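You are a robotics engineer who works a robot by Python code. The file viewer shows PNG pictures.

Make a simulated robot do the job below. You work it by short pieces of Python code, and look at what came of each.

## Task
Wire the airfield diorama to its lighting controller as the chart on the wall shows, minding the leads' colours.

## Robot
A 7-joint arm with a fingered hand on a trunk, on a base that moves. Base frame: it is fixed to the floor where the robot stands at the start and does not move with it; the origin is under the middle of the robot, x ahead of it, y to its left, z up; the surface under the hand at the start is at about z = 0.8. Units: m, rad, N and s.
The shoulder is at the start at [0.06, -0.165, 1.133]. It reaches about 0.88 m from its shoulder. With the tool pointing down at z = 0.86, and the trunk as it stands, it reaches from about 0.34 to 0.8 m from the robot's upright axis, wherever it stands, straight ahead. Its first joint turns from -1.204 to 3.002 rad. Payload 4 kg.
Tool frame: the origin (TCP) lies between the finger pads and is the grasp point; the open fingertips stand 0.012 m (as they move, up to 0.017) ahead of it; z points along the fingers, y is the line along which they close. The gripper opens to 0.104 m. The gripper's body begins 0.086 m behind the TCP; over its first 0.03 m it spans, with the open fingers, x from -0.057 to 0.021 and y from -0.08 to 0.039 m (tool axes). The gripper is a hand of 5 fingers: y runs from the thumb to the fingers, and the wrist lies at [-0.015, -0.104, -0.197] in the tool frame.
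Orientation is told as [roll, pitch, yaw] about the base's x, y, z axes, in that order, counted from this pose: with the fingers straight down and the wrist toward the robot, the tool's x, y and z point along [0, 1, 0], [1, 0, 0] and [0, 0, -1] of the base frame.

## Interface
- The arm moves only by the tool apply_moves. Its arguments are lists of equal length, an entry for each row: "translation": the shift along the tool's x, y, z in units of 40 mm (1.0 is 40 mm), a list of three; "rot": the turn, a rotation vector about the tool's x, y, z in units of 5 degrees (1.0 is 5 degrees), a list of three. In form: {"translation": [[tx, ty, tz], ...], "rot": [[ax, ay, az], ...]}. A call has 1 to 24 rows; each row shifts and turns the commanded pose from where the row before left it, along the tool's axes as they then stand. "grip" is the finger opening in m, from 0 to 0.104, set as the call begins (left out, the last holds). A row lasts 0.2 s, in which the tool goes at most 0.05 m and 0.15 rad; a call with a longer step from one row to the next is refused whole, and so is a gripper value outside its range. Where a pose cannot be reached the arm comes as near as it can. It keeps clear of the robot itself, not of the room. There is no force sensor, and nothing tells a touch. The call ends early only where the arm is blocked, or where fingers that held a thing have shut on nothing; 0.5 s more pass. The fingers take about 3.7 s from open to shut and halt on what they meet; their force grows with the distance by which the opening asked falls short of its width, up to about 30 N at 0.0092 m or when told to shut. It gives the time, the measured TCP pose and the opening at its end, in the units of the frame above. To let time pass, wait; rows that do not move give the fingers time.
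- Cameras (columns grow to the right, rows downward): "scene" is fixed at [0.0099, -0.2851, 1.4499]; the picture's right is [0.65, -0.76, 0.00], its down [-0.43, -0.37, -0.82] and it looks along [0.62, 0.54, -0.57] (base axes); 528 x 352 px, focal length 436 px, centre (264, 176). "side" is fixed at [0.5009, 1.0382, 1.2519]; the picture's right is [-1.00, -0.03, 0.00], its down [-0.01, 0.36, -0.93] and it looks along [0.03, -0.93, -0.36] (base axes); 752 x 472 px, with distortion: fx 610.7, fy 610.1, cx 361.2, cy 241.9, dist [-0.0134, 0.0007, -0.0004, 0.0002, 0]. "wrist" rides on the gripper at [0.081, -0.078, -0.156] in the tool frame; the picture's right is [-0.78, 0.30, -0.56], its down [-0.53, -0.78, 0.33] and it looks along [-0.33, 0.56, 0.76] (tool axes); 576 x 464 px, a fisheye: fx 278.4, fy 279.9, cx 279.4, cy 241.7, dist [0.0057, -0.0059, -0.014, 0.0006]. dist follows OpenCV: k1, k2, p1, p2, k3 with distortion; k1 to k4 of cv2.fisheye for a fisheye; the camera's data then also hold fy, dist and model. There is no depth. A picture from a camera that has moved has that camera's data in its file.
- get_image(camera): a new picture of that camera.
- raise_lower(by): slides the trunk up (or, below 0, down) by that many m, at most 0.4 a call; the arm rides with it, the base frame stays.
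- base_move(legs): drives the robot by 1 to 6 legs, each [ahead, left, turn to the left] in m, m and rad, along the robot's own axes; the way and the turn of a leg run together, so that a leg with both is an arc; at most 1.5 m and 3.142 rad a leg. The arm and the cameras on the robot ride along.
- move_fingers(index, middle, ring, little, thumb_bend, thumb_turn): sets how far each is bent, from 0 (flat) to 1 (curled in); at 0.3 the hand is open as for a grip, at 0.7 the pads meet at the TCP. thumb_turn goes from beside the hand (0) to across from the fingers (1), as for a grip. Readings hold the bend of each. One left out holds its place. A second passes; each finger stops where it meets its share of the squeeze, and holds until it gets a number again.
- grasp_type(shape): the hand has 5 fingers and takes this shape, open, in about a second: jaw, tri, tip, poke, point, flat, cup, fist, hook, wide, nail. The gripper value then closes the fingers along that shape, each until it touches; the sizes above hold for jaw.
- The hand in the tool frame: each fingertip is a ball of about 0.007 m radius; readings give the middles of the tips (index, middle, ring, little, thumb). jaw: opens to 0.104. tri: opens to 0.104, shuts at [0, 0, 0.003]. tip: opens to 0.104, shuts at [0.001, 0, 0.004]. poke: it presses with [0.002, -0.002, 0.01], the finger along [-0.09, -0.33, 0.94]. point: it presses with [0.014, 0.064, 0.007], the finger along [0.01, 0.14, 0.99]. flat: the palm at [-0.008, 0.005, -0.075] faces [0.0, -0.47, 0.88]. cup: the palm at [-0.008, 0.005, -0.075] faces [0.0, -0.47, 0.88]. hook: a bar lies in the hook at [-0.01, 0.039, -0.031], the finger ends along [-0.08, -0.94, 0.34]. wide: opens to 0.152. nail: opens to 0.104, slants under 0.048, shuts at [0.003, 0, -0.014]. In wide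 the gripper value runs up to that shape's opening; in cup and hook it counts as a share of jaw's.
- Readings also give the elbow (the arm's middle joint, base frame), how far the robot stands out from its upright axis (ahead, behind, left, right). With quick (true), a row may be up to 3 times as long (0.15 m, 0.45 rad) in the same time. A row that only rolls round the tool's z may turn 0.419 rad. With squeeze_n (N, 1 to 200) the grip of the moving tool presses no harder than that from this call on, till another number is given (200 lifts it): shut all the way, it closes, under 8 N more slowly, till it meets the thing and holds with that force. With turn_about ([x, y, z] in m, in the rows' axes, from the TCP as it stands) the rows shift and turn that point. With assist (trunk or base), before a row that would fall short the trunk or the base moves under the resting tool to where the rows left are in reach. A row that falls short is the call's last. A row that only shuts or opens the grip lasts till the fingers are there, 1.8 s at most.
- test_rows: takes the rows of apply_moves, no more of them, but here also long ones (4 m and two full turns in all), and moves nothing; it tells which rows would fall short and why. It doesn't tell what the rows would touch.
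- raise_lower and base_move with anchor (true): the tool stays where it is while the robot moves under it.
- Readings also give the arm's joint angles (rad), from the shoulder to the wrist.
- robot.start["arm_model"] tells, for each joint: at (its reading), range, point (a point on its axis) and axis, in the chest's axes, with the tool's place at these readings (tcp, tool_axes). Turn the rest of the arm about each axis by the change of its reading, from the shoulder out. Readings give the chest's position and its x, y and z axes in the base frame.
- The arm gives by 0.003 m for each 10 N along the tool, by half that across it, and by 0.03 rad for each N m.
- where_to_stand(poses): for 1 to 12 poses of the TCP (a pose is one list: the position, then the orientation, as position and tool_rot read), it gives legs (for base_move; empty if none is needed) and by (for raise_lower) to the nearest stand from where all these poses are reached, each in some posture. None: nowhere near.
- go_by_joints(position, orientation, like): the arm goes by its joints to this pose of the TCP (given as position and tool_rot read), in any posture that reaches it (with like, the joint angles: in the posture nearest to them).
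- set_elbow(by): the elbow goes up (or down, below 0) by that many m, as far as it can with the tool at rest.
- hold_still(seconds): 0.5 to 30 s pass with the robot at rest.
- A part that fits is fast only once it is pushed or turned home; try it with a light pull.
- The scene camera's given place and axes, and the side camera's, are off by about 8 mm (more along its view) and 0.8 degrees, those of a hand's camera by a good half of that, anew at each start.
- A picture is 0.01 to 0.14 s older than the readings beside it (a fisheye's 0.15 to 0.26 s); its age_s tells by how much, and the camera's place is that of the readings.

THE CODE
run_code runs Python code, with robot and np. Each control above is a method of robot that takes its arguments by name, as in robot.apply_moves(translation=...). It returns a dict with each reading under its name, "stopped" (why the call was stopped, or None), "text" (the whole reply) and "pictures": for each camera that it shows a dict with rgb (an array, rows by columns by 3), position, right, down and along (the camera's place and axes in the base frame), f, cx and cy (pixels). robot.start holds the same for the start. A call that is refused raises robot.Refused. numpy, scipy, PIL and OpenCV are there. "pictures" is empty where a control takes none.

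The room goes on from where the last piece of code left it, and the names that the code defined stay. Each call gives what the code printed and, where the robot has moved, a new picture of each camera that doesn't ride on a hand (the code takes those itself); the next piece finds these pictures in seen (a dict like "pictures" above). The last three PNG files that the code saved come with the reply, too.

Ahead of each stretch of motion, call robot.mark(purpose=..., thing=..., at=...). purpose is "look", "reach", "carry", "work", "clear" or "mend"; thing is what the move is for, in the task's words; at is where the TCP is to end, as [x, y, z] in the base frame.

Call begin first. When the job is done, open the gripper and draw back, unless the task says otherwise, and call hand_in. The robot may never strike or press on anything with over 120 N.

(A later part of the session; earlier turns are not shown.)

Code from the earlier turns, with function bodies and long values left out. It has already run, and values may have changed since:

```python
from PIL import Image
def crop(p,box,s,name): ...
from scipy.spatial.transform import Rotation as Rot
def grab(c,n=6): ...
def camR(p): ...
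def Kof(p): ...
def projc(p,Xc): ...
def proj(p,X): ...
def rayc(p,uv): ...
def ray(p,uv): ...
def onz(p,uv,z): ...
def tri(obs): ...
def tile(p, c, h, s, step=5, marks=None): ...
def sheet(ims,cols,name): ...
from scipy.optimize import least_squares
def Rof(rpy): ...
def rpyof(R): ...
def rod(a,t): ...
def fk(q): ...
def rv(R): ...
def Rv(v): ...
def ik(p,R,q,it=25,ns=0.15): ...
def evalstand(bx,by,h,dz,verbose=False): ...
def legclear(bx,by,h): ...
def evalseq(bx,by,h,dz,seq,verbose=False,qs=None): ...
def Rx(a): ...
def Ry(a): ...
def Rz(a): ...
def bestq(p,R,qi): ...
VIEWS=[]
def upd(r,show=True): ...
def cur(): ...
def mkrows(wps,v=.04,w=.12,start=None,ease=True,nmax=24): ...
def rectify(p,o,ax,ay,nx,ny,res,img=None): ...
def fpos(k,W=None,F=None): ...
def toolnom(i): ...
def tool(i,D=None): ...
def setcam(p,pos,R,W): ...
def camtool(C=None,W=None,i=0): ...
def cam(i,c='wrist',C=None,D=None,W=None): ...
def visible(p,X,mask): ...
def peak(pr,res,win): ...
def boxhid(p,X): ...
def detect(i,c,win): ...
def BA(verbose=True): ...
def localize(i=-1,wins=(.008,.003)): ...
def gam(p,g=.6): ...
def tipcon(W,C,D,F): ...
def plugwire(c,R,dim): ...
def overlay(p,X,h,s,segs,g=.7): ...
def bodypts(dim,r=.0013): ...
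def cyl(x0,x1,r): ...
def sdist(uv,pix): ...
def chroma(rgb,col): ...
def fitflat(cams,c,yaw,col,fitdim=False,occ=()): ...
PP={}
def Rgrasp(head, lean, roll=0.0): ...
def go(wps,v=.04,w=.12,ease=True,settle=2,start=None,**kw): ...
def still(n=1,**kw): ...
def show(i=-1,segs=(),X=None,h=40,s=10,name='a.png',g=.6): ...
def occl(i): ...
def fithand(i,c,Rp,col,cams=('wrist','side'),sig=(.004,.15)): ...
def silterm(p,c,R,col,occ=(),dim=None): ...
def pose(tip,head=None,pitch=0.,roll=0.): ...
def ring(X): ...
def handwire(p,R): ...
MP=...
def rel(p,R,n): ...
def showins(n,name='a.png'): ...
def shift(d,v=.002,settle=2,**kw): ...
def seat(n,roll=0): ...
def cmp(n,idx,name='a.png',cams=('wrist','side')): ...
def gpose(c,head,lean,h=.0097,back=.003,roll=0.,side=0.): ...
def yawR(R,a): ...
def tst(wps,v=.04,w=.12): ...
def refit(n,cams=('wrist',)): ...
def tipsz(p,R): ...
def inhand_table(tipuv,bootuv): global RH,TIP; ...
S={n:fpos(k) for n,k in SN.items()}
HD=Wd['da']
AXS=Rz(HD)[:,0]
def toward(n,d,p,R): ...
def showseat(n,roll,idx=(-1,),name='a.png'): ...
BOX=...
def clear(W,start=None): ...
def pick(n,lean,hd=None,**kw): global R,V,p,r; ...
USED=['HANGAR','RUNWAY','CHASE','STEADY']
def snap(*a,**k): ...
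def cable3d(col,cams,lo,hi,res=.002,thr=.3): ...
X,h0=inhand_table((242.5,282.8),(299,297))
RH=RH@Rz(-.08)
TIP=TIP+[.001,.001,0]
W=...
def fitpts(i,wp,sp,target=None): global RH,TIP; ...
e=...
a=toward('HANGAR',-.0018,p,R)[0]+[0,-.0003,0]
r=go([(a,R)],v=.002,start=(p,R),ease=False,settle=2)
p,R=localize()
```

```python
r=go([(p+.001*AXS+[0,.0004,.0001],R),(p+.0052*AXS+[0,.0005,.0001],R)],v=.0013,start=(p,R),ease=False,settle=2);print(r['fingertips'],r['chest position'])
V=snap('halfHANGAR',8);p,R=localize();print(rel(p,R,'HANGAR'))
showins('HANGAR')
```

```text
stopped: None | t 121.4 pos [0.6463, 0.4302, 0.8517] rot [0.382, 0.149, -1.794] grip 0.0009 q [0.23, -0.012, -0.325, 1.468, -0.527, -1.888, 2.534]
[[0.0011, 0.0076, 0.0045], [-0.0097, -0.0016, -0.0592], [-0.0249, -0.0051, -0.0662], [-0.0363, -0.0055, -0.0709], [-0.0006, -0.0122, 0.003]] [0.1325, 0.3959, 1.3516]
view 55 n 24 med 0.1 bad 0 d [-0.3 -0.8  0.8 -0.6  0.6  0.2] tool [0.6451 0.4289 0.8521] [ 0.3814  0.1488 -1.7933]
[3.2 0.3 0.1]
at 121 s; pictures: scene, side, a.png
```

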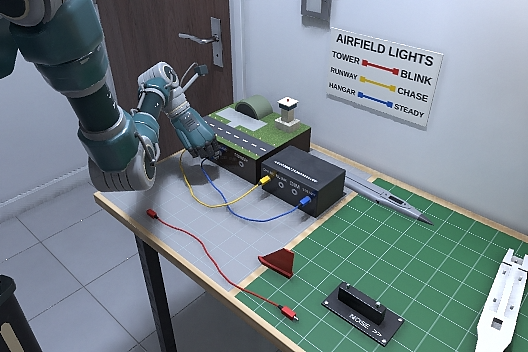

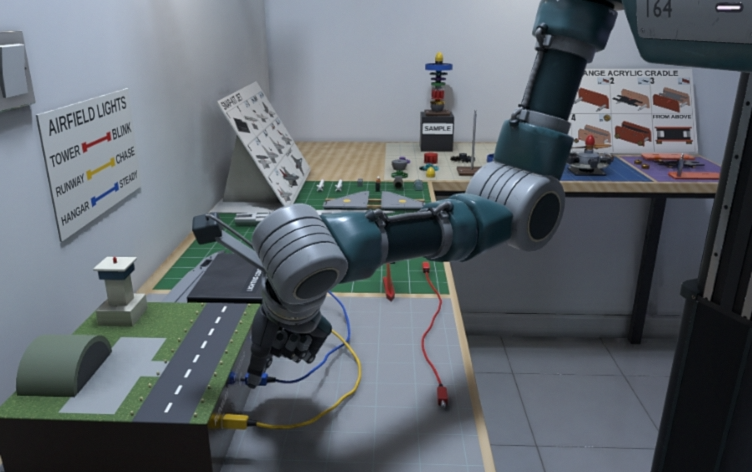

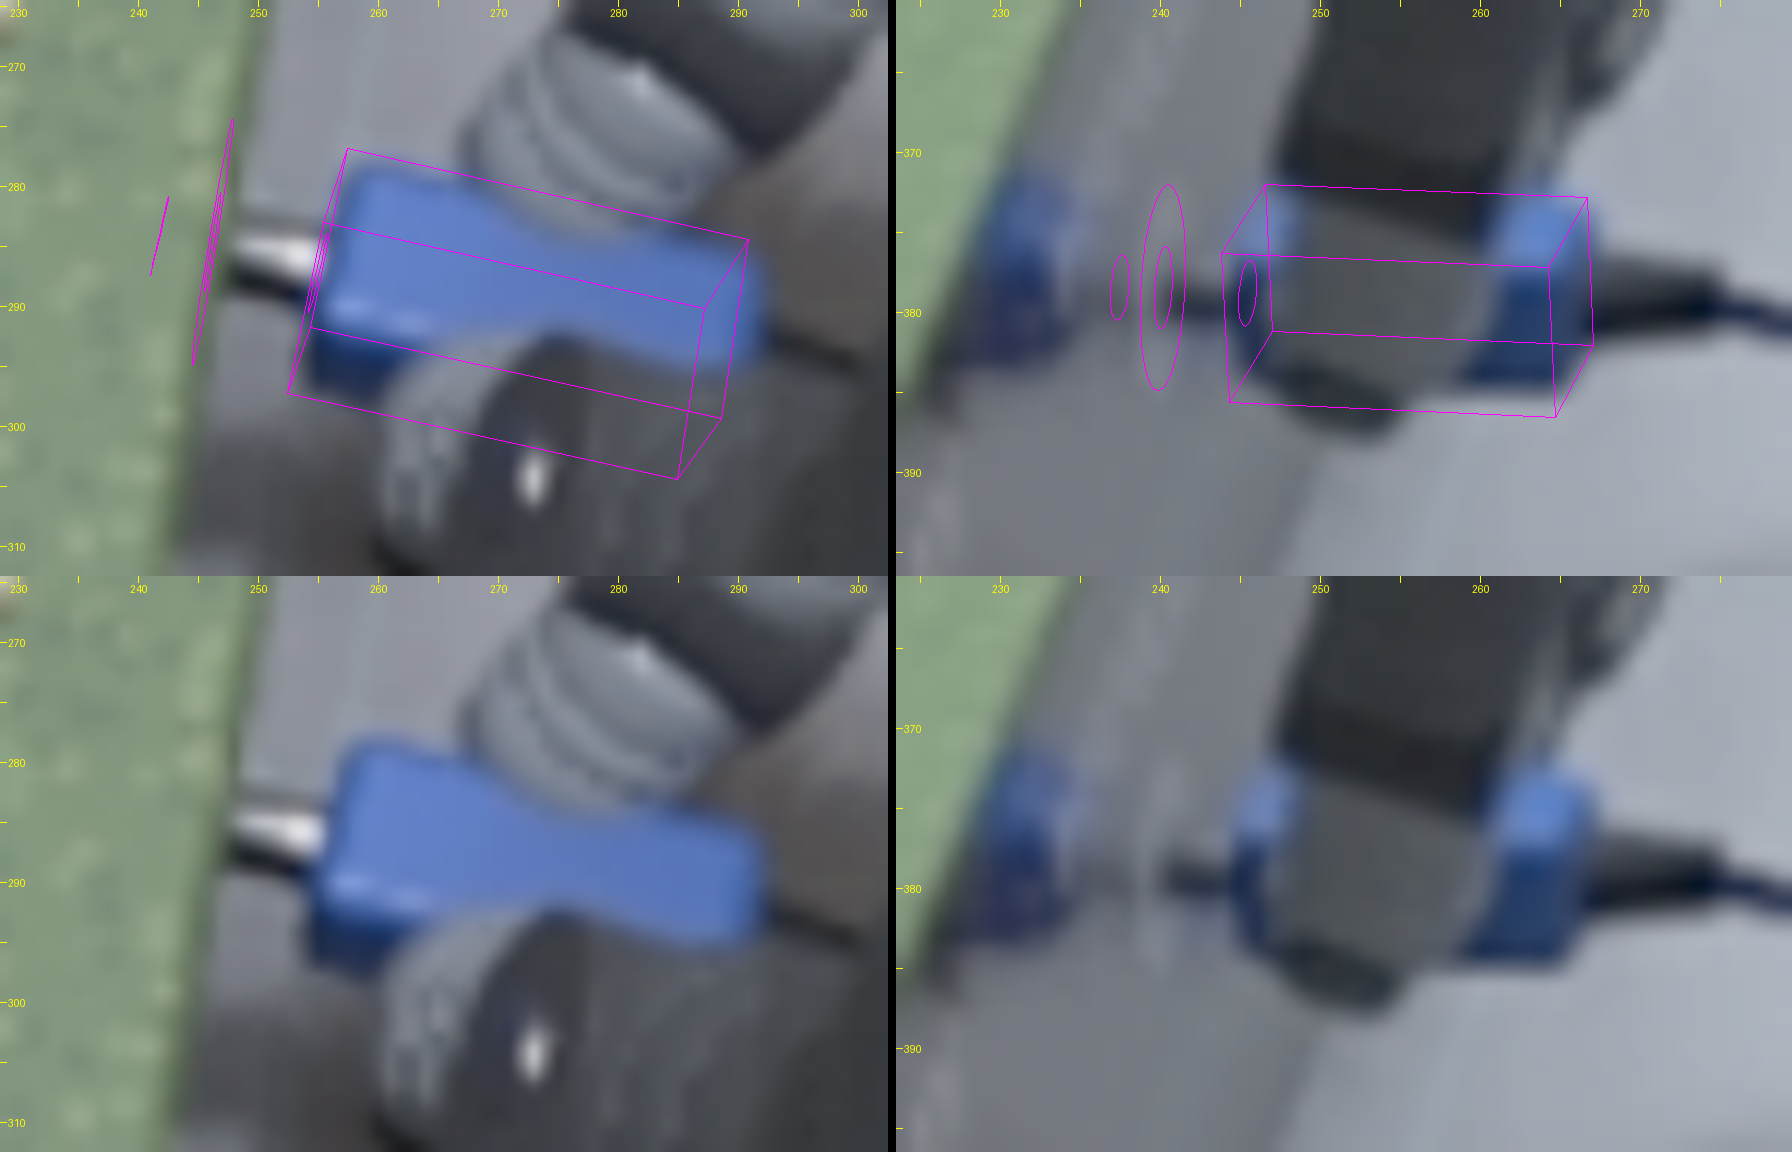

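```python
r=shift(.008*AXS+[0,.0008,-.0004],v=.002,settle=1);print(r['fingertips'],r['chest position'])
V=snap('inHANGAR',8);p,R=localize();print(rel(p,R,'HANGAR'))
showseat('HANGAR',.13)
```

```text
stopped: None | t 122.7 pos [0.6494, 0.4311, 0.8536] rot [0.375, 0.146, -1.794] grip 0.0006 q [0.246, -0.016, -0.319, 1.449, -0.524, -1.888, 2.529]
[[0.0002, 0.0094, 0.0048], [-0.0097, -0.0016, -0.0592], [-0.0249, -0.0051, -0.0662], [-0.0363, -0.0055, -0.0709], [-0.0022, -0.0101, 0.0016]] [0.1322, 0.3947, 1.3529]
view 56 n 23 med 0.1 bad 0 d [-0.4 -0.3 -0.3  0.3 -1.6 -0.9] tool [0.6491 0.4299 0.8529] [ 0.3772  0.147  -1.7948]
[7.1 1.3 0.8]
at 123 s; pictures: scene, side, a.png
```

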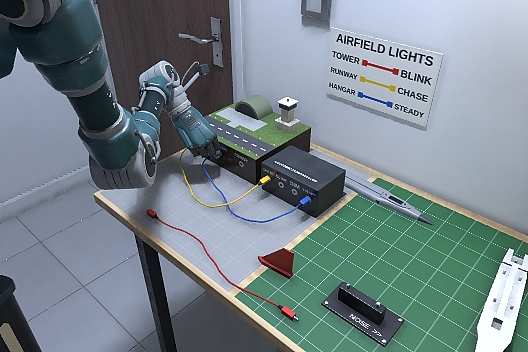

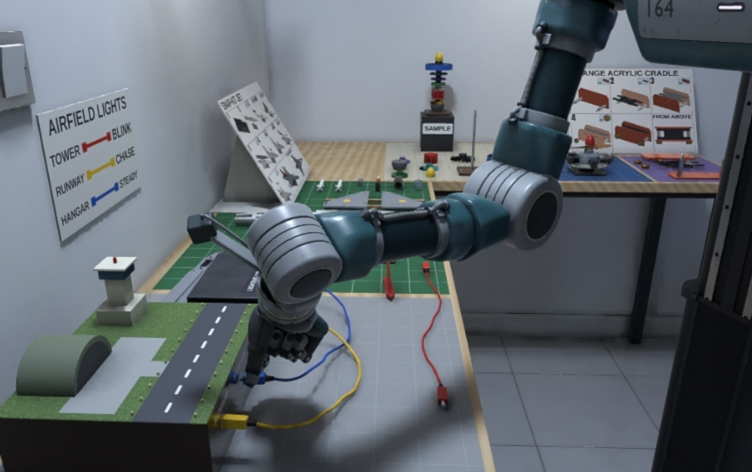

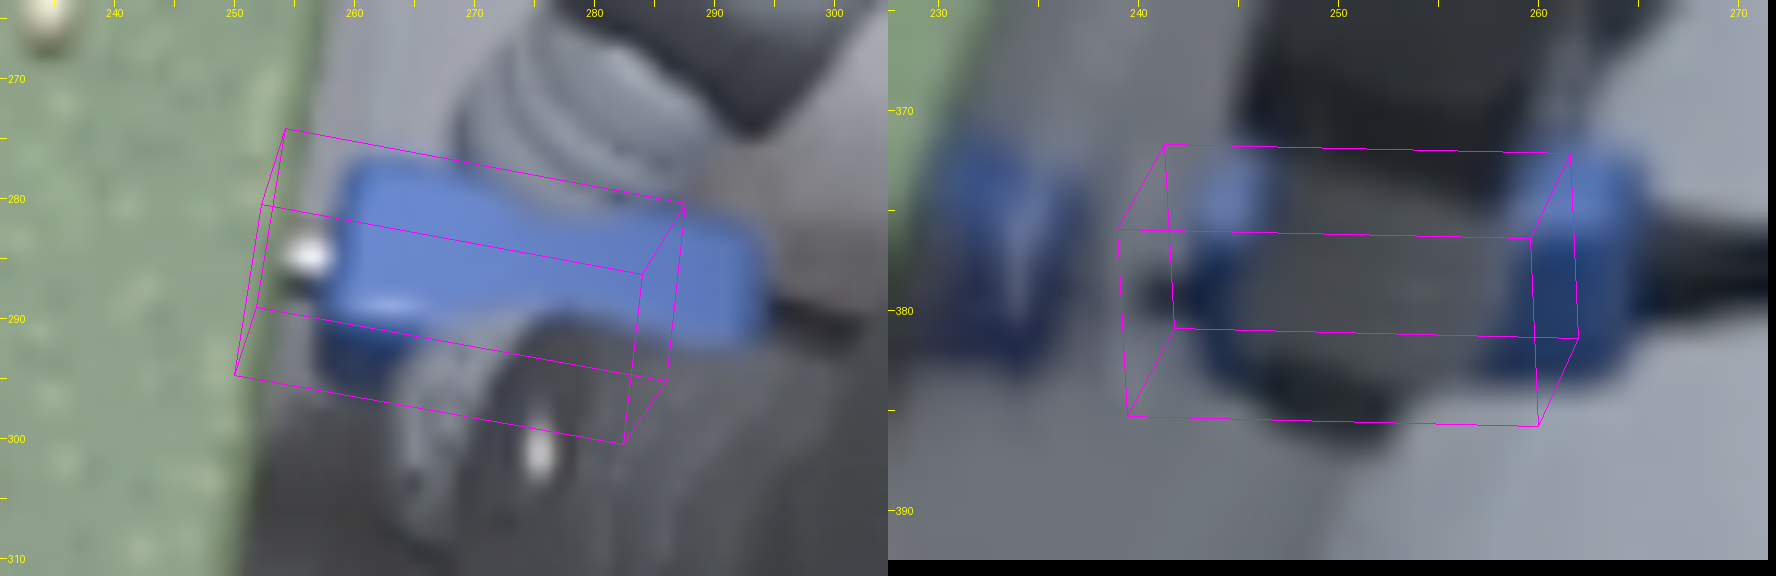

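```python
r=go([(p+.002*AXS+[0,.0008,-.0008],R),(p+.009*AXS+[0,.0008,-.0008],R)],v=.002,start=(p,R),ease=False,settle=2);print(r['fingertips'],r['chest position'])
V=snap('inHANGAR2',8);p,R=localize();print(rel(p,R,'HANGAR'))
showseat('HANGAR',.13)
```

```text
stopped: None | t 124.5 pos [0.656, 0.4311, 0.8521] rot [0.376, 0.146, -1.794] grip 0.0002 q [0.265, -0.016, -0.312, 1.419, -0.518, -1.876, 2.525]
[[0.0011, 0.0112, 0.0048], [-0.0097, -0.0016, -0.0592], [-0.0249, -0.0051, -0.0662], [-0.0363, -0.0055, -0.0709], [-0.0031, -0.0081, 0.0022]] [0.1301, 0.3948, 1.3519]
view 57 n 23 med 0.09 bad 0 d [-1.6 -0.2 -0.3 -1.1 -0.5 -1.6] tool [0.6545 0.4301 0.8517] [ 0.3762  0.1459 -1.7955]
[12.6  1.6 -0.4]
at 125 s; pictures: scene, side, a.png
```

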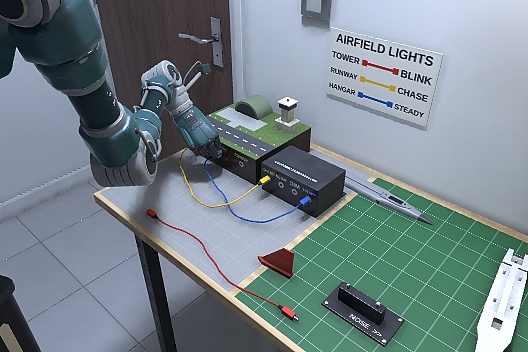

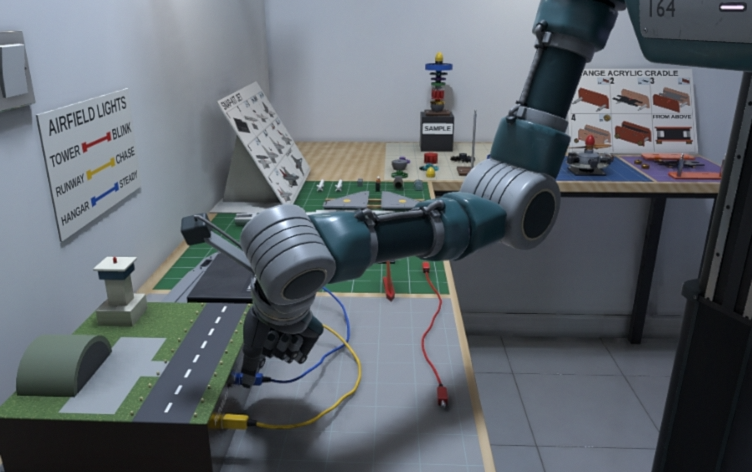

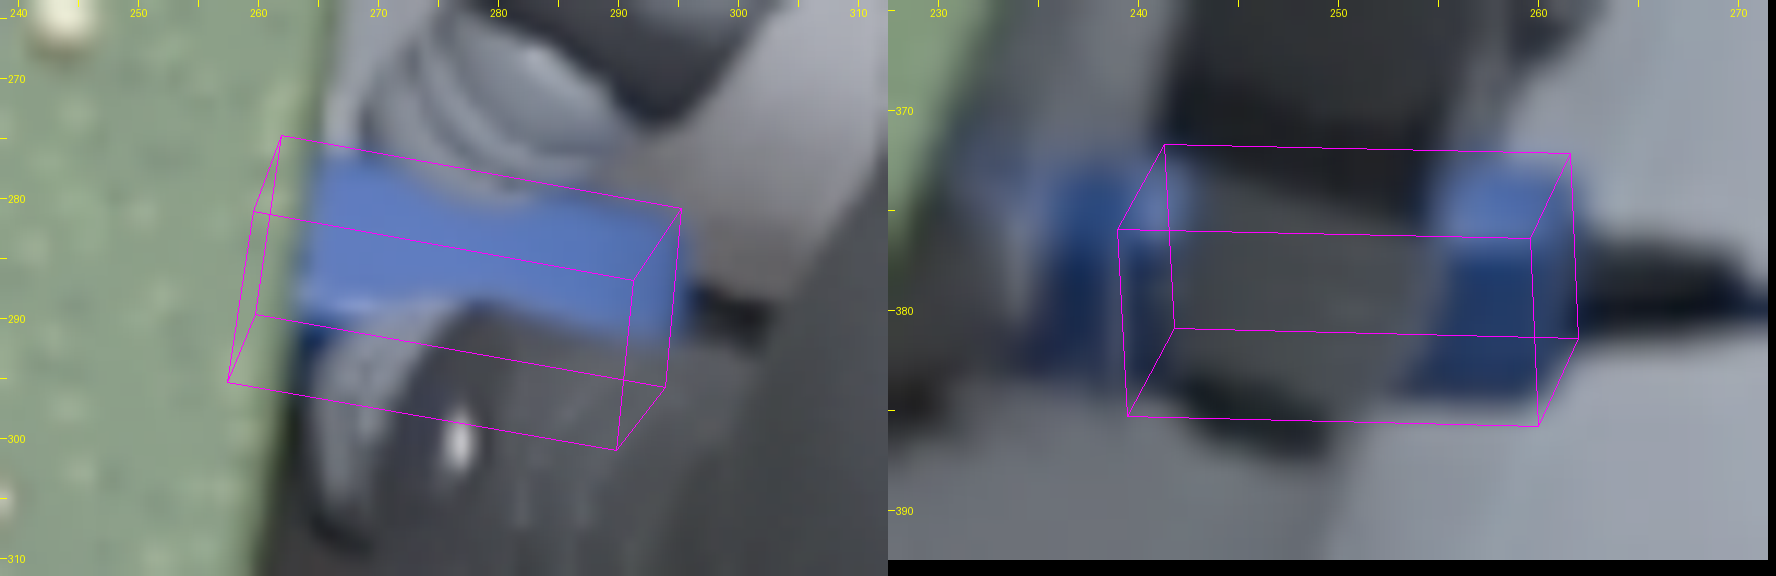

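```python
r=shift(-.012*AXS+[0,-.001,.0005],v=.003);print(r['fingertips'],r['chest position'])
V=snap('pullHANGAR',8);p,R=localize();print(rel(p,R,'HANGAR'))
showseat('HANGAR',.13,(-2,-1))
for a,b in [((160,120),(336,128)),((176.5,125),(357.5,137)),((243,213),None),((166,173),(309.5,174))]:
    print('fin',tri([(cam(21),a),(cam(32),b)]) if b else onz(cam(21),a,.805))
```

```text
stopped: None | t 126.0 pos [0.6524, 0.4307, 0.8522] rot [0.385, 0.151, -1.787] grip 0.0003 q [0.239, -0.017, -0.318, 1.456, -0.532, -1.878, 2.527]
[[0.0011, 0.0112, 0.0048], [-0.0097, -0.0016, -0.0592], [-0.0249, -0.0051, -0.0662], [-0.0363, -0.0055, -0.0709], [0.0014, -0.009, 0.0033]] [0.134, 0.3967, 1.3517]
view 58 n 22 med 0.13 bad 0 d [ 0.5 -0.1 -0.4 -1.1  0.8 -2.6] tool [0.6517 0.4304 0.8517] [ 0.3843  0.1495 -1.7899]
[ 9.9  2.  -0.2]
fin (array([0.4893, 0.0478, 0.8669]), [array([-0. ,  0.5]), array([ 0. , -0.4])])
fin (array([0.4908, 0.0677, 0.8721]), [array([-0.3,  2.2]), array([ 0.2, -1.8])])
fin [0.4828 0.131  0.805 ]
fin (array([0.4942, 0.0498, 0.8037]), [array([-0.2,  1.8]), array([ 0. , -1.6])])
at 126 s; pictures: scene, side, a.png
```

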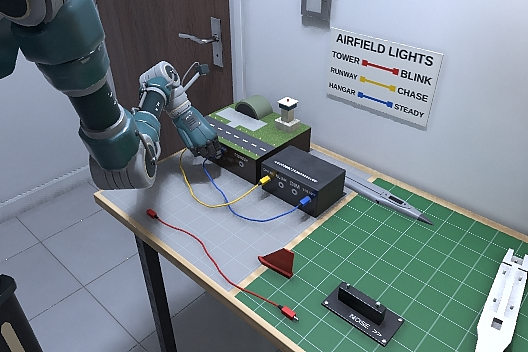

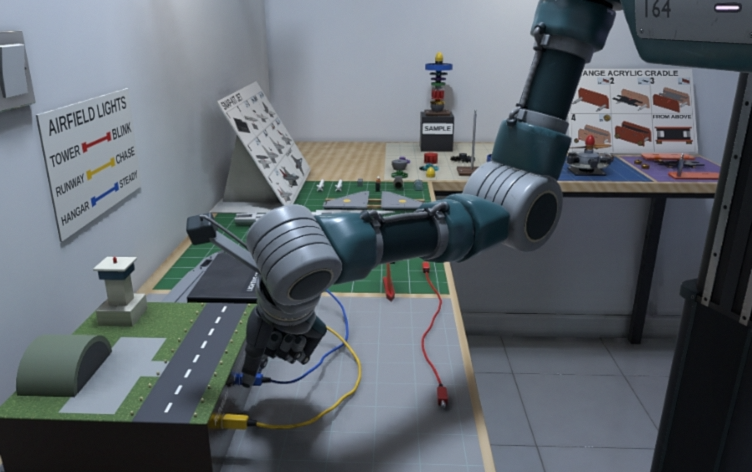

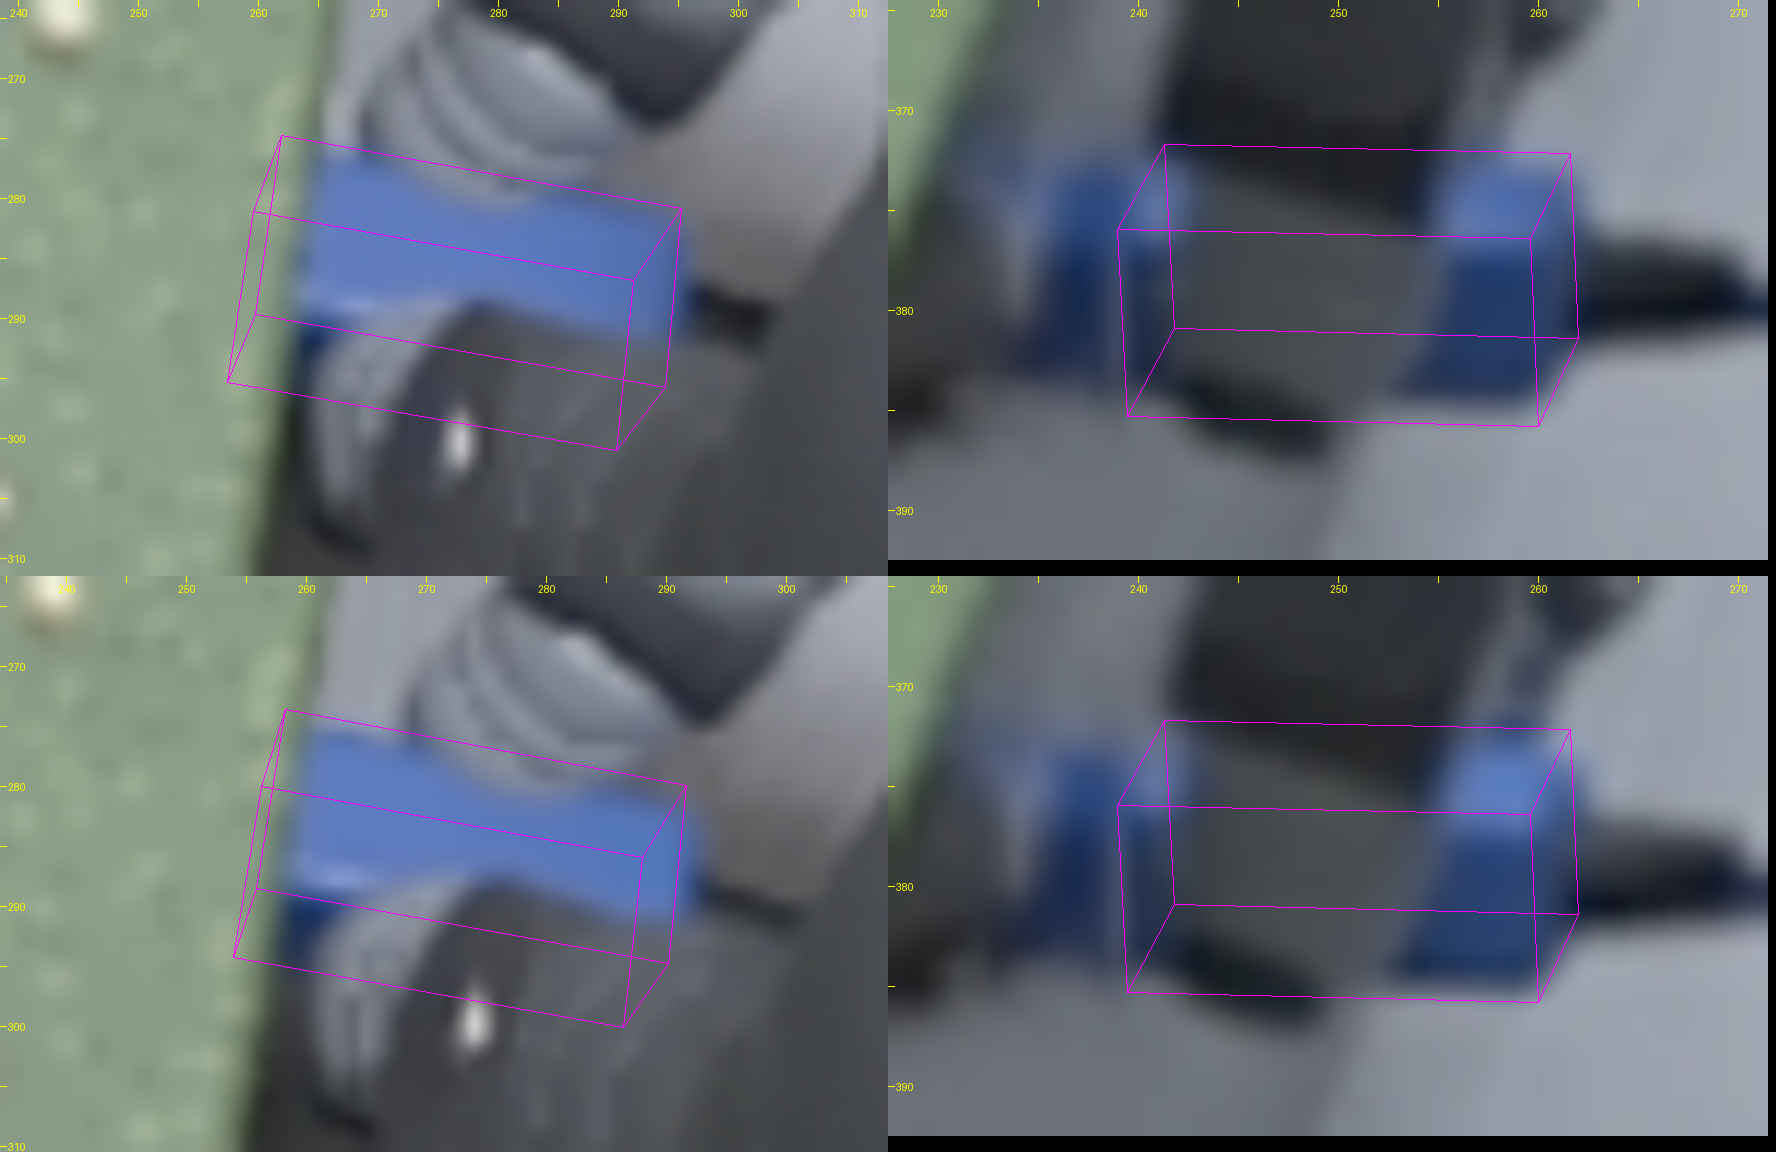

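```python
robot.mark(purpose='clear',thing='blue lead, left plug',at=(p+[-.012,-.004,.035]).tolist())
r=still(grip=.025);print(r['fingertips'])
V=snap('relHANGAR',6);p,R=localize();showseat('HANGAR',.13)
BOX.update(fin=([.481,.043,.7],[.497,.085,.869]),fin2=([.479,.085,.7],[.495,.105,.85]),fin3=([.476,.105,.7],[.492,.133,.83]))
c,hd=PP['RR'];LR=np.radians(19)
g=gpose(c,hd,LR,.028,roll=.1,back=.002);g2=gpose(c,hd,LR,.0085,back=.002)
W=[(p+[-.012,-.004,.035],R),([.545,.28,.905],Rgrasp(-.55,LR,.35)),([.435,.11,.895],Rgrasp(-1.15,LR,.3)),(g[0]+[-.003,.008,.028],Rgrasp(hd+.08,LR,.2)),g]
tst(W+[g2],v=.04,w=.12);clear(W+[g2])
```

```text
stopped: None | t 127.8 pos [0.6514, 0.4294, 0.8523] rot [0.383, 0.151, -1.791] grip 0.0249 q [0.239, -0.016, -0.318, 1.457, -0.532, -1.881, 2.529]
[[-0.001, 0.0201, 0.0036], [-0.0089, -0.0035, -0.0485], [-0.0248, -0.0054, -0.0573], [-0.0361, -0.0078, -0.0634], [0.0001, -0.0206, 0.0035]]
view 59 n 23 med 0.08 bad 0 d [-0.6 -0.  -0.  -1.7  0.5 -0.9] tool [0.6504 0.4292 0.8521] [ 0.3835  0.1493 -1.7926]
17 every row is in reach
{'dio': 0.007, 'ctl': 0.087, 'fin': 0.024, 'fin2': 0.042, 'fin3': 0.061, 'nose': 0.051, 'ychase': 0.049, 'yrun': 0.039}
at 128 s; pictures: scene, side, a.png
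```

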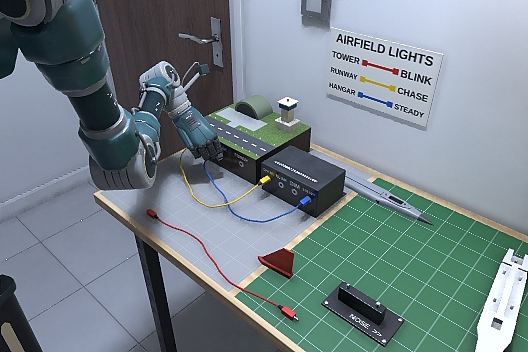

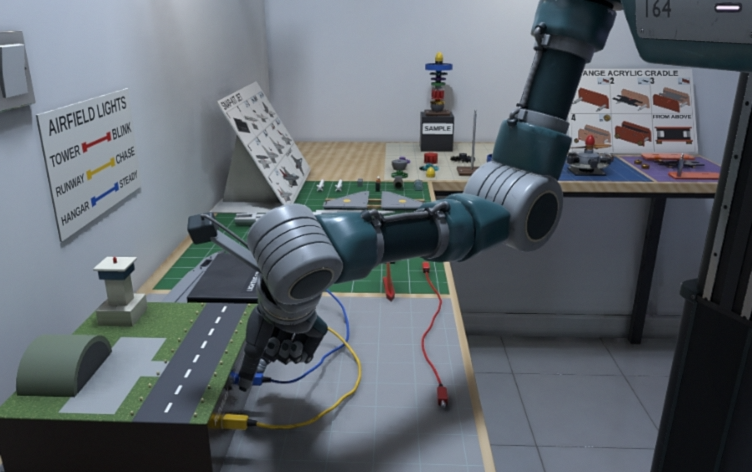

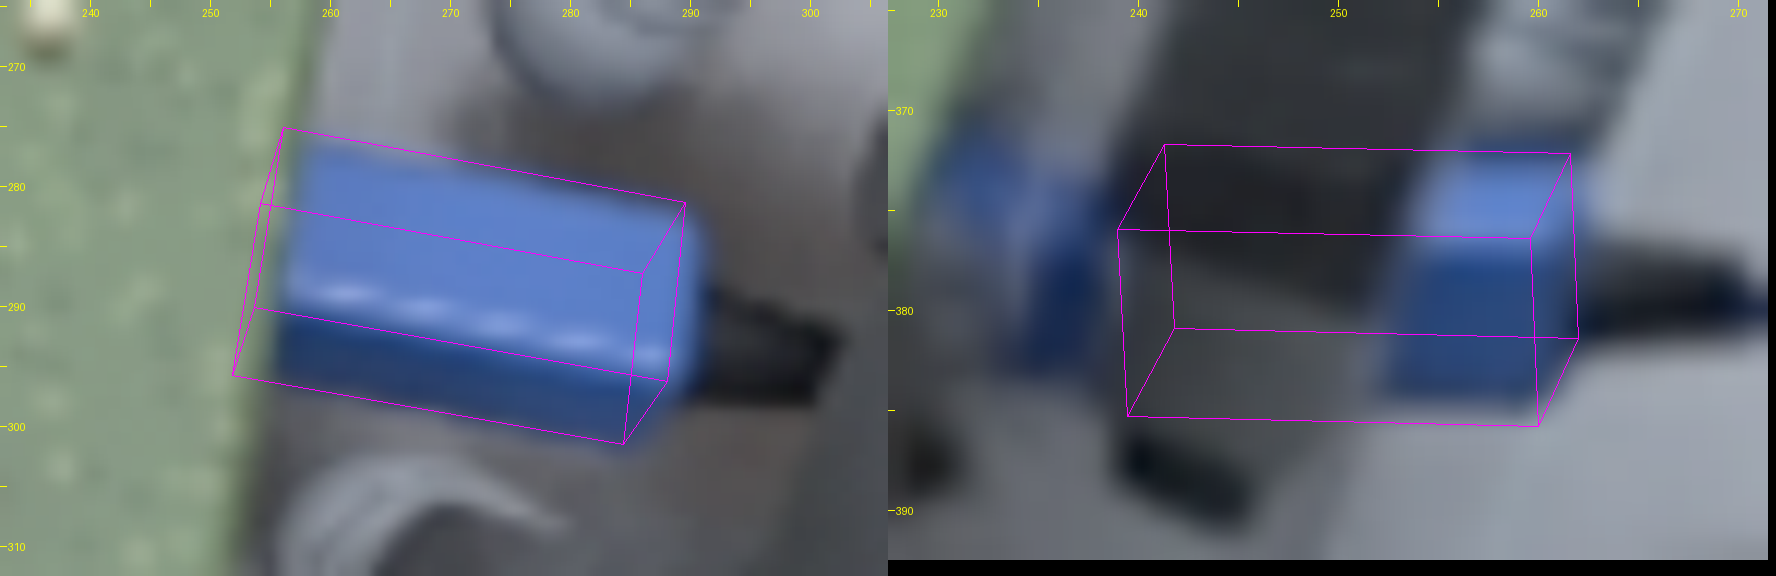

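```python
robot.mark(purpose='reach',thing='red lead, right plug',at=g2[0].tolist())
r=go(W,v=.04,w=.12,start=(p,R),settle=3)
V=snap('overRR',6);p,R=localize()
c,hd=refit('RR');print(tipsz(p,R))
crop(V['wrist'],(0,0,576,464),2,'b.png')
```

```text
stopped: None | t 132.3 pos [0.4173, 0.0022, 0.8301] rot [0.333, 0.099, -3.14] grip 0.0249 q [-0.194, 0.04, 0.853, 1.752, -0.361, -2.012, 2.688]
view 60 n 12 med 0.05 bad 0 d [ 0.1 -1.8  0.8  0.3 -0.4  1.1] tool [0.4166 0.0003 0.831 ] [ 0.3326  0.1    -3.1386]
RR [ 0.4153 -0.0017 -1.5787] 0.142 moved [-0.0001  0.0002]
[[ 0.397   0.      0.0256]
 [ 0.4374 -0.0009  0.0301]]
at 132 s; pictures: scene, side, a.png, b.png
```

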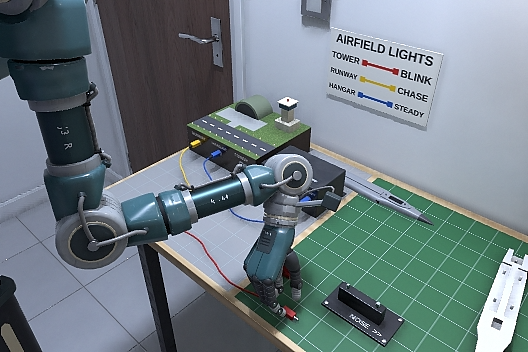

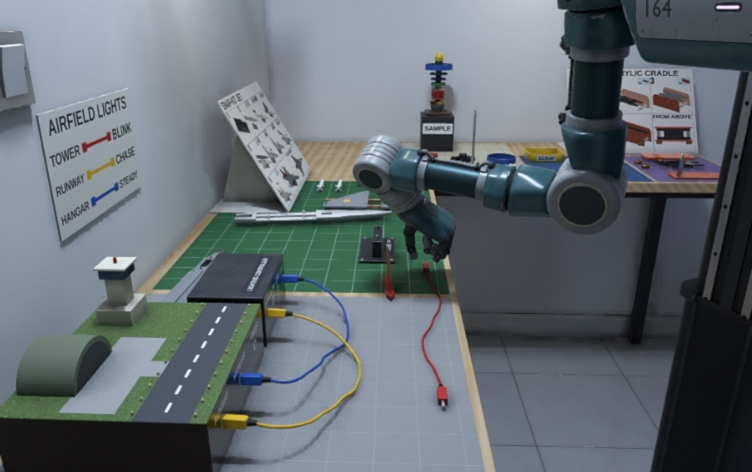

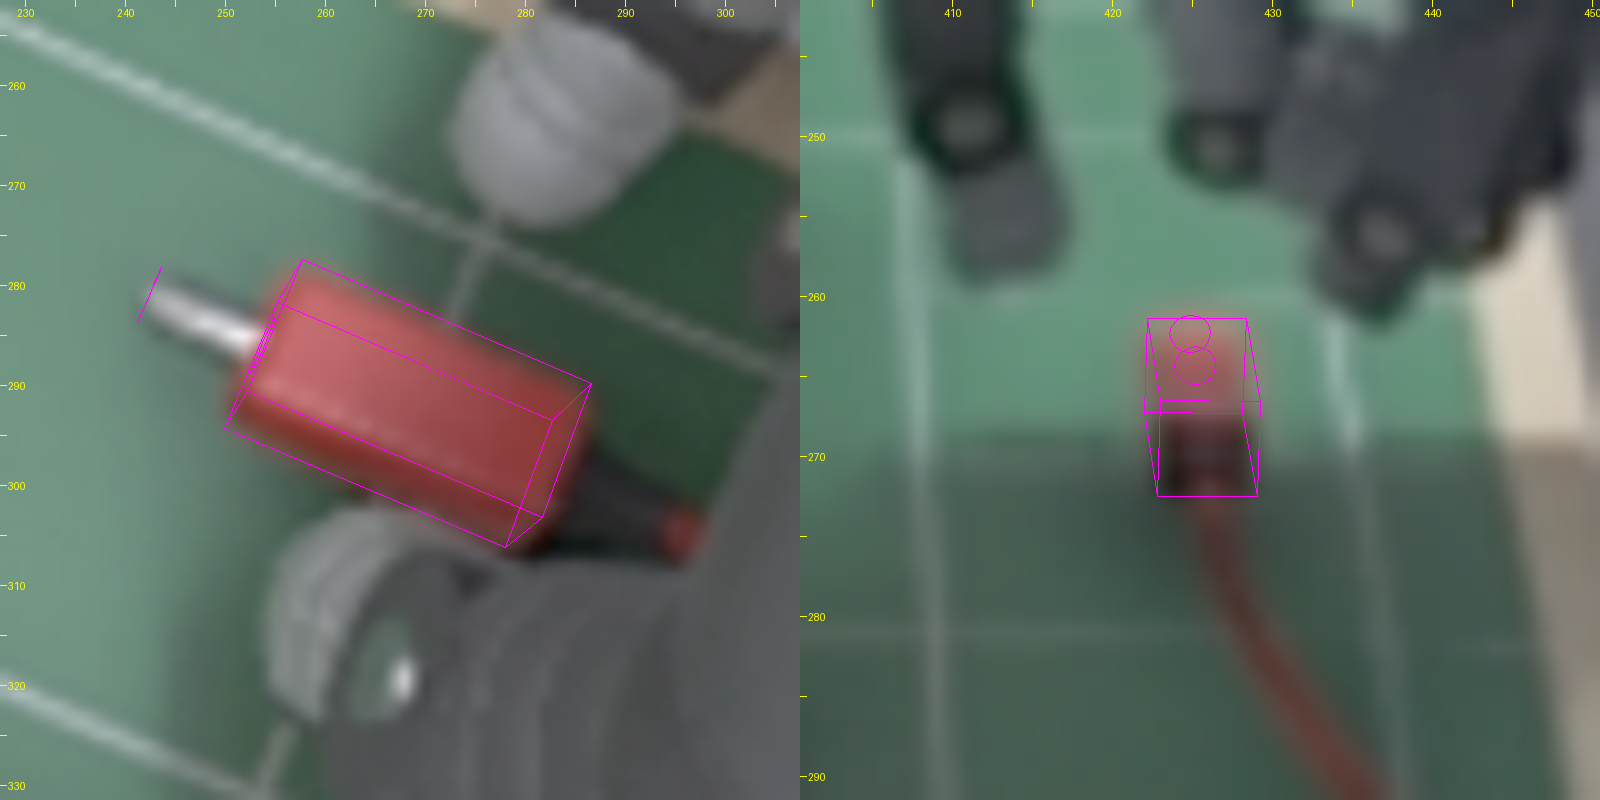

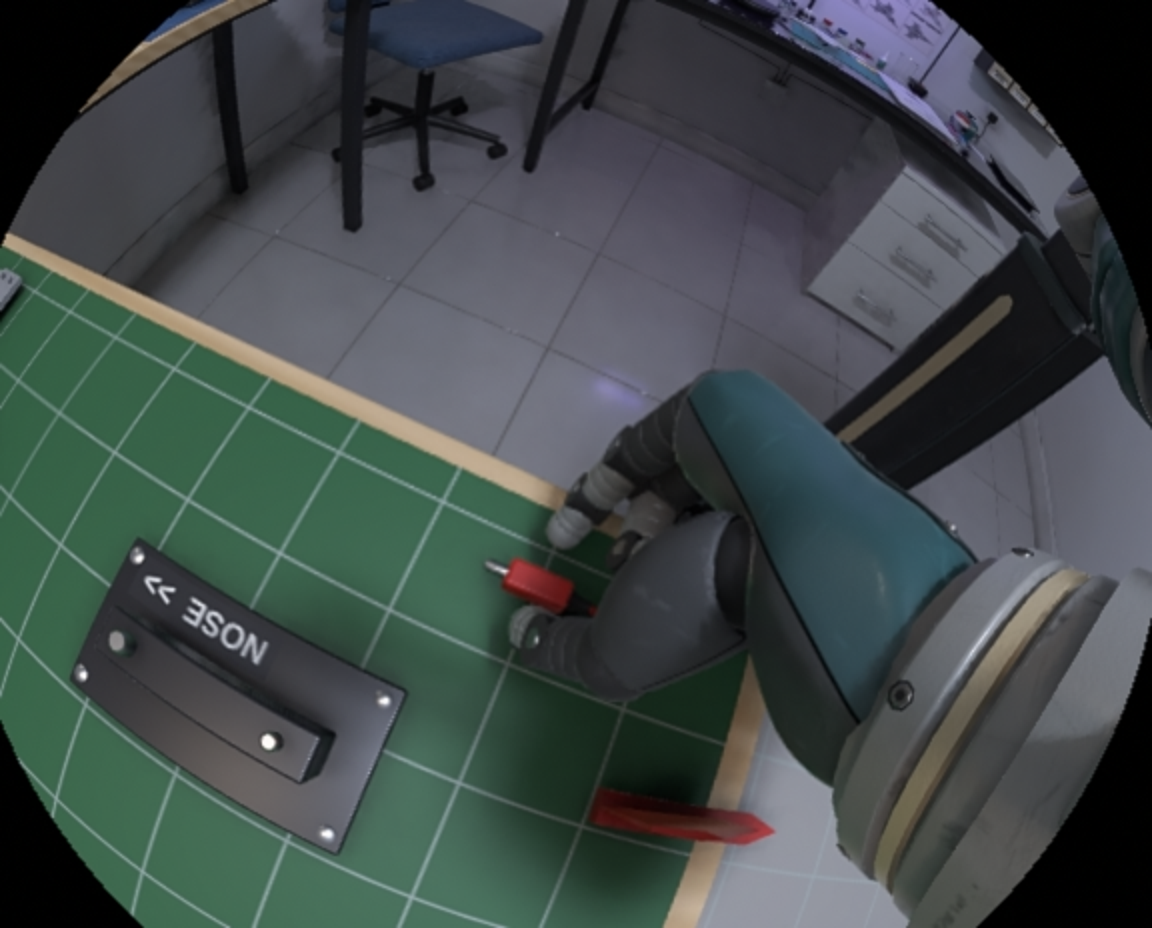

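```python
print(PP, LR, p, USED)
for k in ('wrist','side','scene'):
    Image.fromarray(cam(-1,k)['rgb']).resize((cam(-1,k)['rgb'].shape[1]*2,cam(-1,k)['rgb'].shape[0]*2),Image.BICUBIC).save(k+'.png')
```

```text
{'BL': (array([0.6238, 0.4845, 0.8057]), np.float64(0.9116782771131048)), 'YL': (array([0.5905, 0.3579, 0.805 ]), np.float64(1.5350410916314567)), 'RL': (array([0.4238, 0.4029, 0.8057]), np.float64(1.5425352754993311)), 'BR': (array([0.6329, 0.0472, 0.8057]), np.float64(-1.6080871242531078)), 'YR': (array([0.5293, 0.1849, 0.8047]), np.float64(-1.3964364312815192)), 'RR': (array([ 0.4153, -0.0017,  0.8057]), np.float64(-1.5786714550773013))} 0.33161255787892263 [0.4166 0.0003 0.831 ] ['HANGAR', 'RUNWAY', 'CHASE', 'STEADY']
at 132 s; pictures: wrist.png, side.png, scene.png
```

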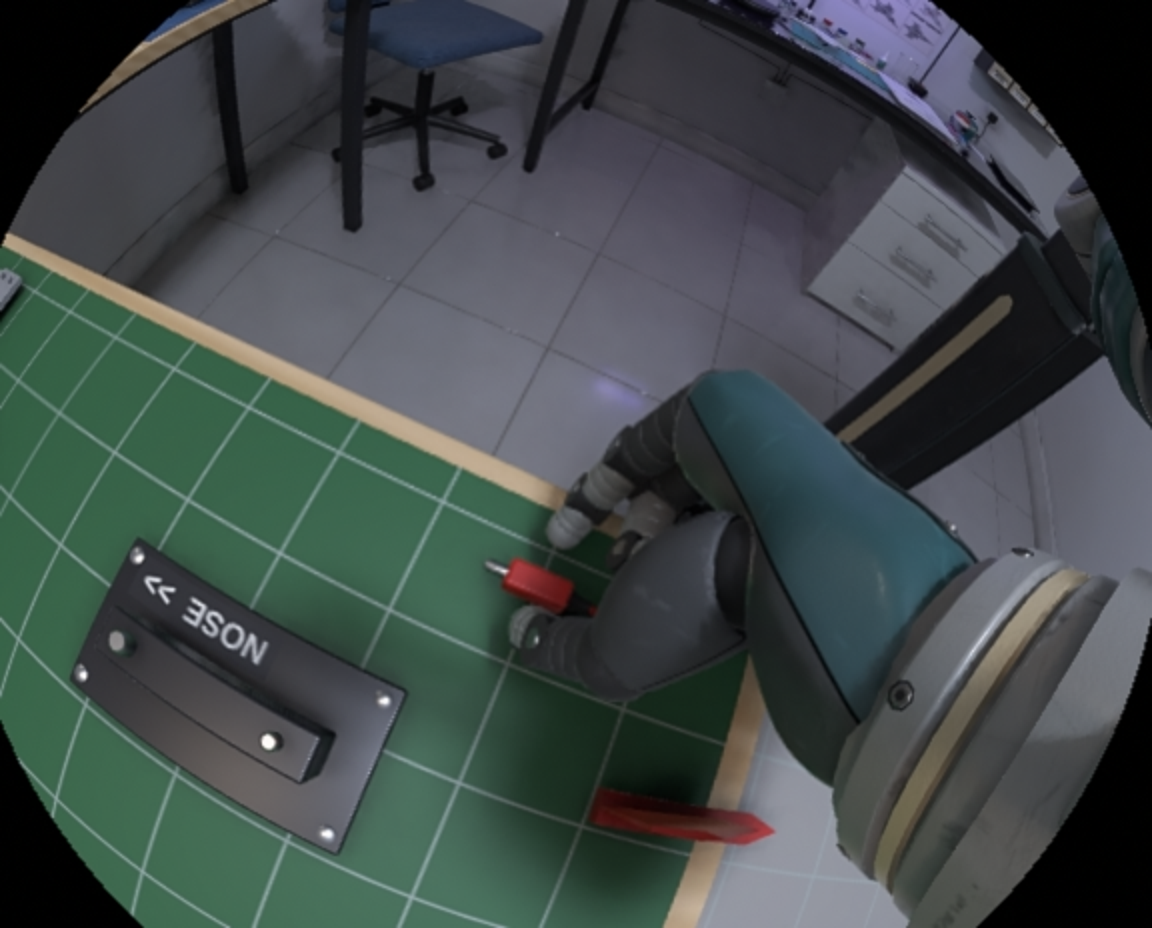

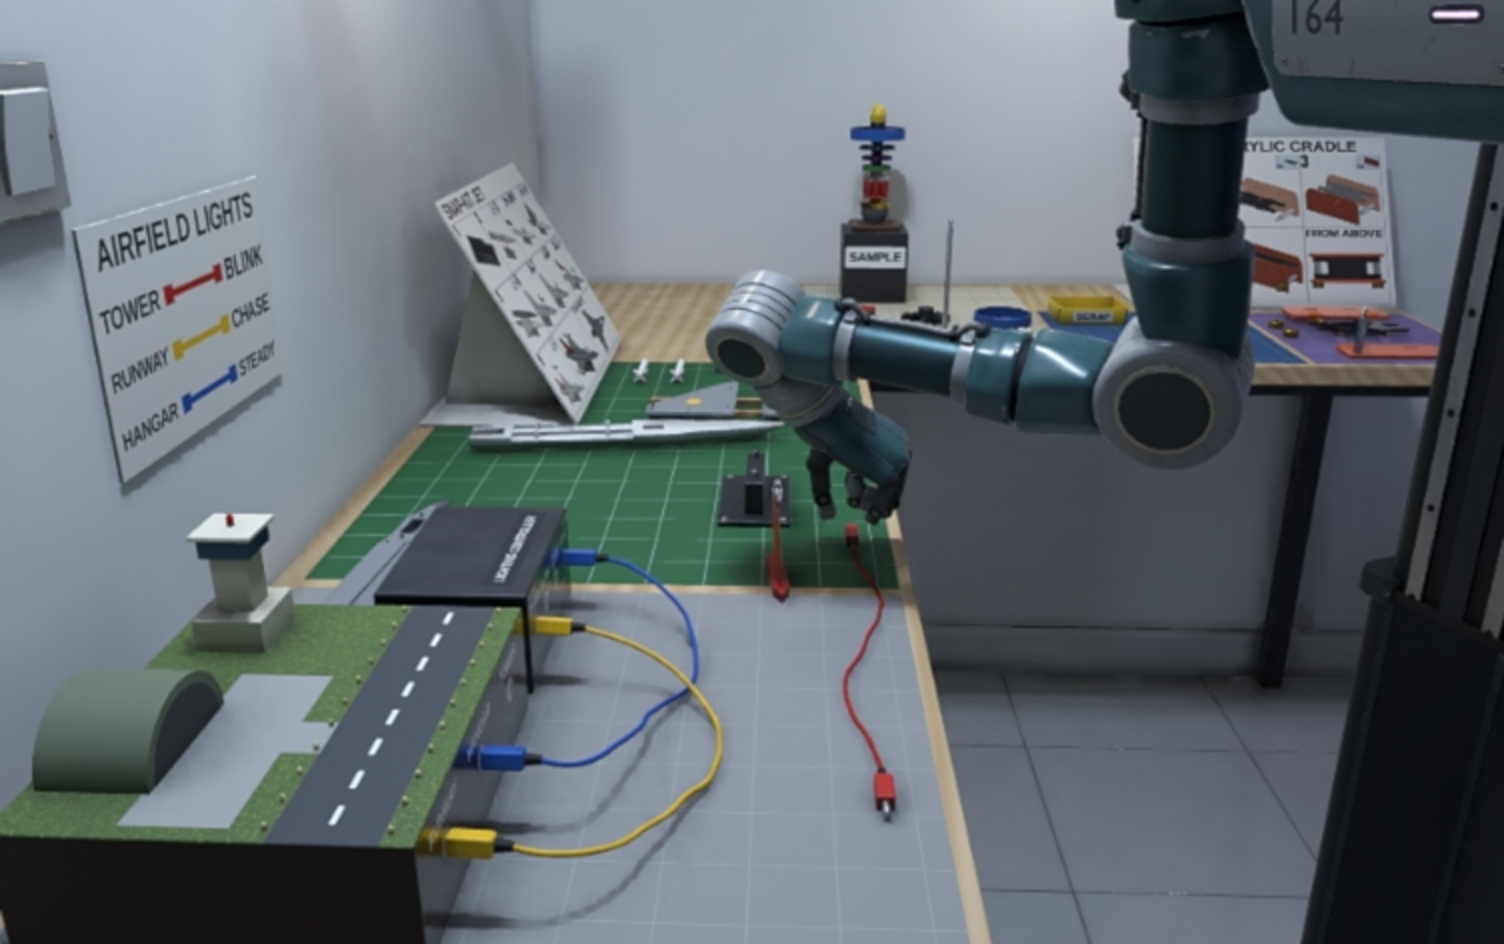

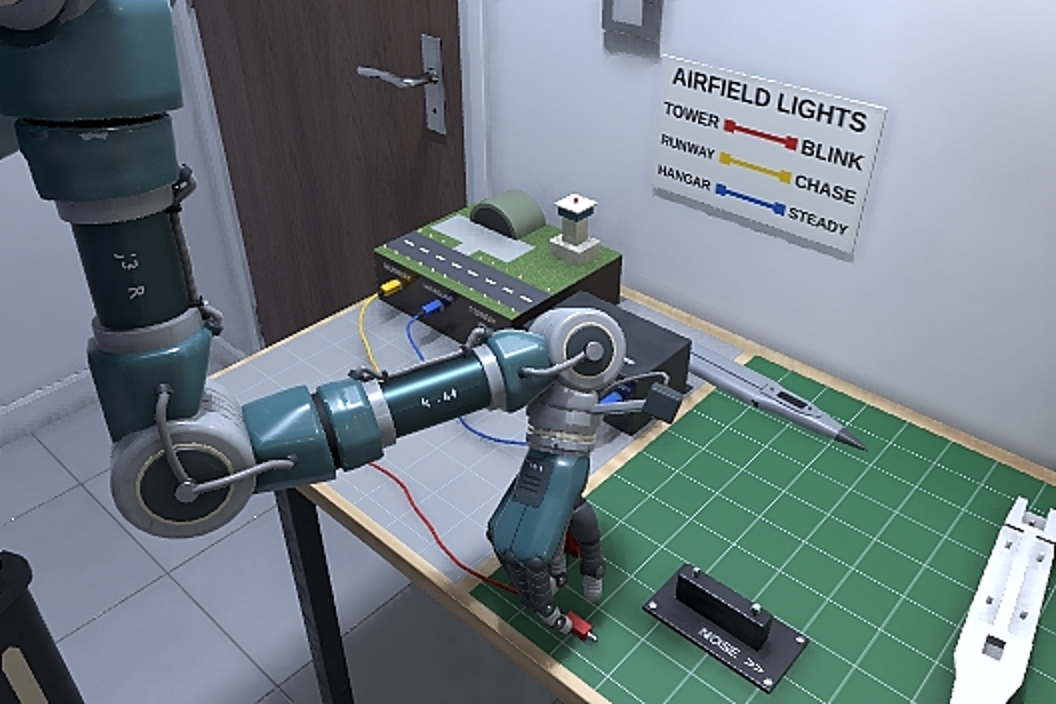

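```python
pick('RR',LR,back=.002)
print(r['stopped'], r['text'][:900])
```

```text
4 every row is in reach
stopped: None | t 133.5 pos [0.4168, 0.0021, 0.8126] rot [0.33, 0.0, 3.132] grip 0.025 q [-0.129, 0.054, 0.855, 1.616, -0.447, -2.018, 2.672]
view 61 n 8 med 0.04 bad 0 d [ 1.  -0.8  0.9 -0.3 -4.5 -0.8] tool [0.4167 0.0014 0.8126] [0.3305 0.0049 3.1314]
[[ 0.3966  0.0013  0.0091]
 [ 0.437  -0.0012  0.0107]]
off [-0.0018  0.0016  0.    ]
stopped: None | t 135.1 pos [0.4182, 0.0016, 0.8123] rot [0.33, 0.0, 3.132] grip 0.0027 q [-0.127, 0.056, 0.855, 1.614, -0.447, -2.016, 2.672]
[[0.0024, 0.0079, 0.0042], [-0.0093, -0.0043, -0.0538], [-0.025, -0.0065, -0.0605], [-0.0357, -0.0068, -0.0661], [0.0006, -0.0121, 0.0021]]
view 62 n 8 med 0.03 bad 0 d [ 0.8 -0.8  0.6 -0.4  0.3  0.1] tool [0.4176 0.0008 0.812 ] [0.3309 0.0007 3.1323]
[[ 0.4097 -0.0028  0.009 ]
 [ 0.4297 -0.0006  0.0105]]
None t: 135.1
position: [0.4182, 0.0016, 0.8123]
tool_rot: [0.33, 0.0, 3.132]
grip_width: 0.0027
shape: tip
bend: [0.68, 0.97, 0.98, 1.0, 0.66, 1.0]
fingertips: [[0.0024, 0.0079, 0.0042], [-0.0093, -0.0043, -0.0538], [-0.025, -0.0065, -0.0605], [-0.0357, -0.0068, -0.0661], [0.0006, -0.0121, 0.0021]]
joint angles: [-0.127, 0.056, 0.855, 1.614, -0.447, -2.016, 2.672]
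elbow: [0.236, 0.2235, 1.0116]
joints allow a turn about the tool's z of: [2.269, -3.142]
trunk travel left (down, up): [-0.847, 0.063]
robot x, y, heading: [0.1294, 0.3974, 0.389]
stands out: [0.303, 0.24, 0.24, 0.496]
chest position: [0.1332, 0.3941, 1.3523]
chest axes: [[0.9239, 0.3826, -0.0004], [-0.3826, 0.9239, 0.0026], [0.0014, -0.0023, 1.0]]
at 135 s; pictures: scene, side, a.png
```

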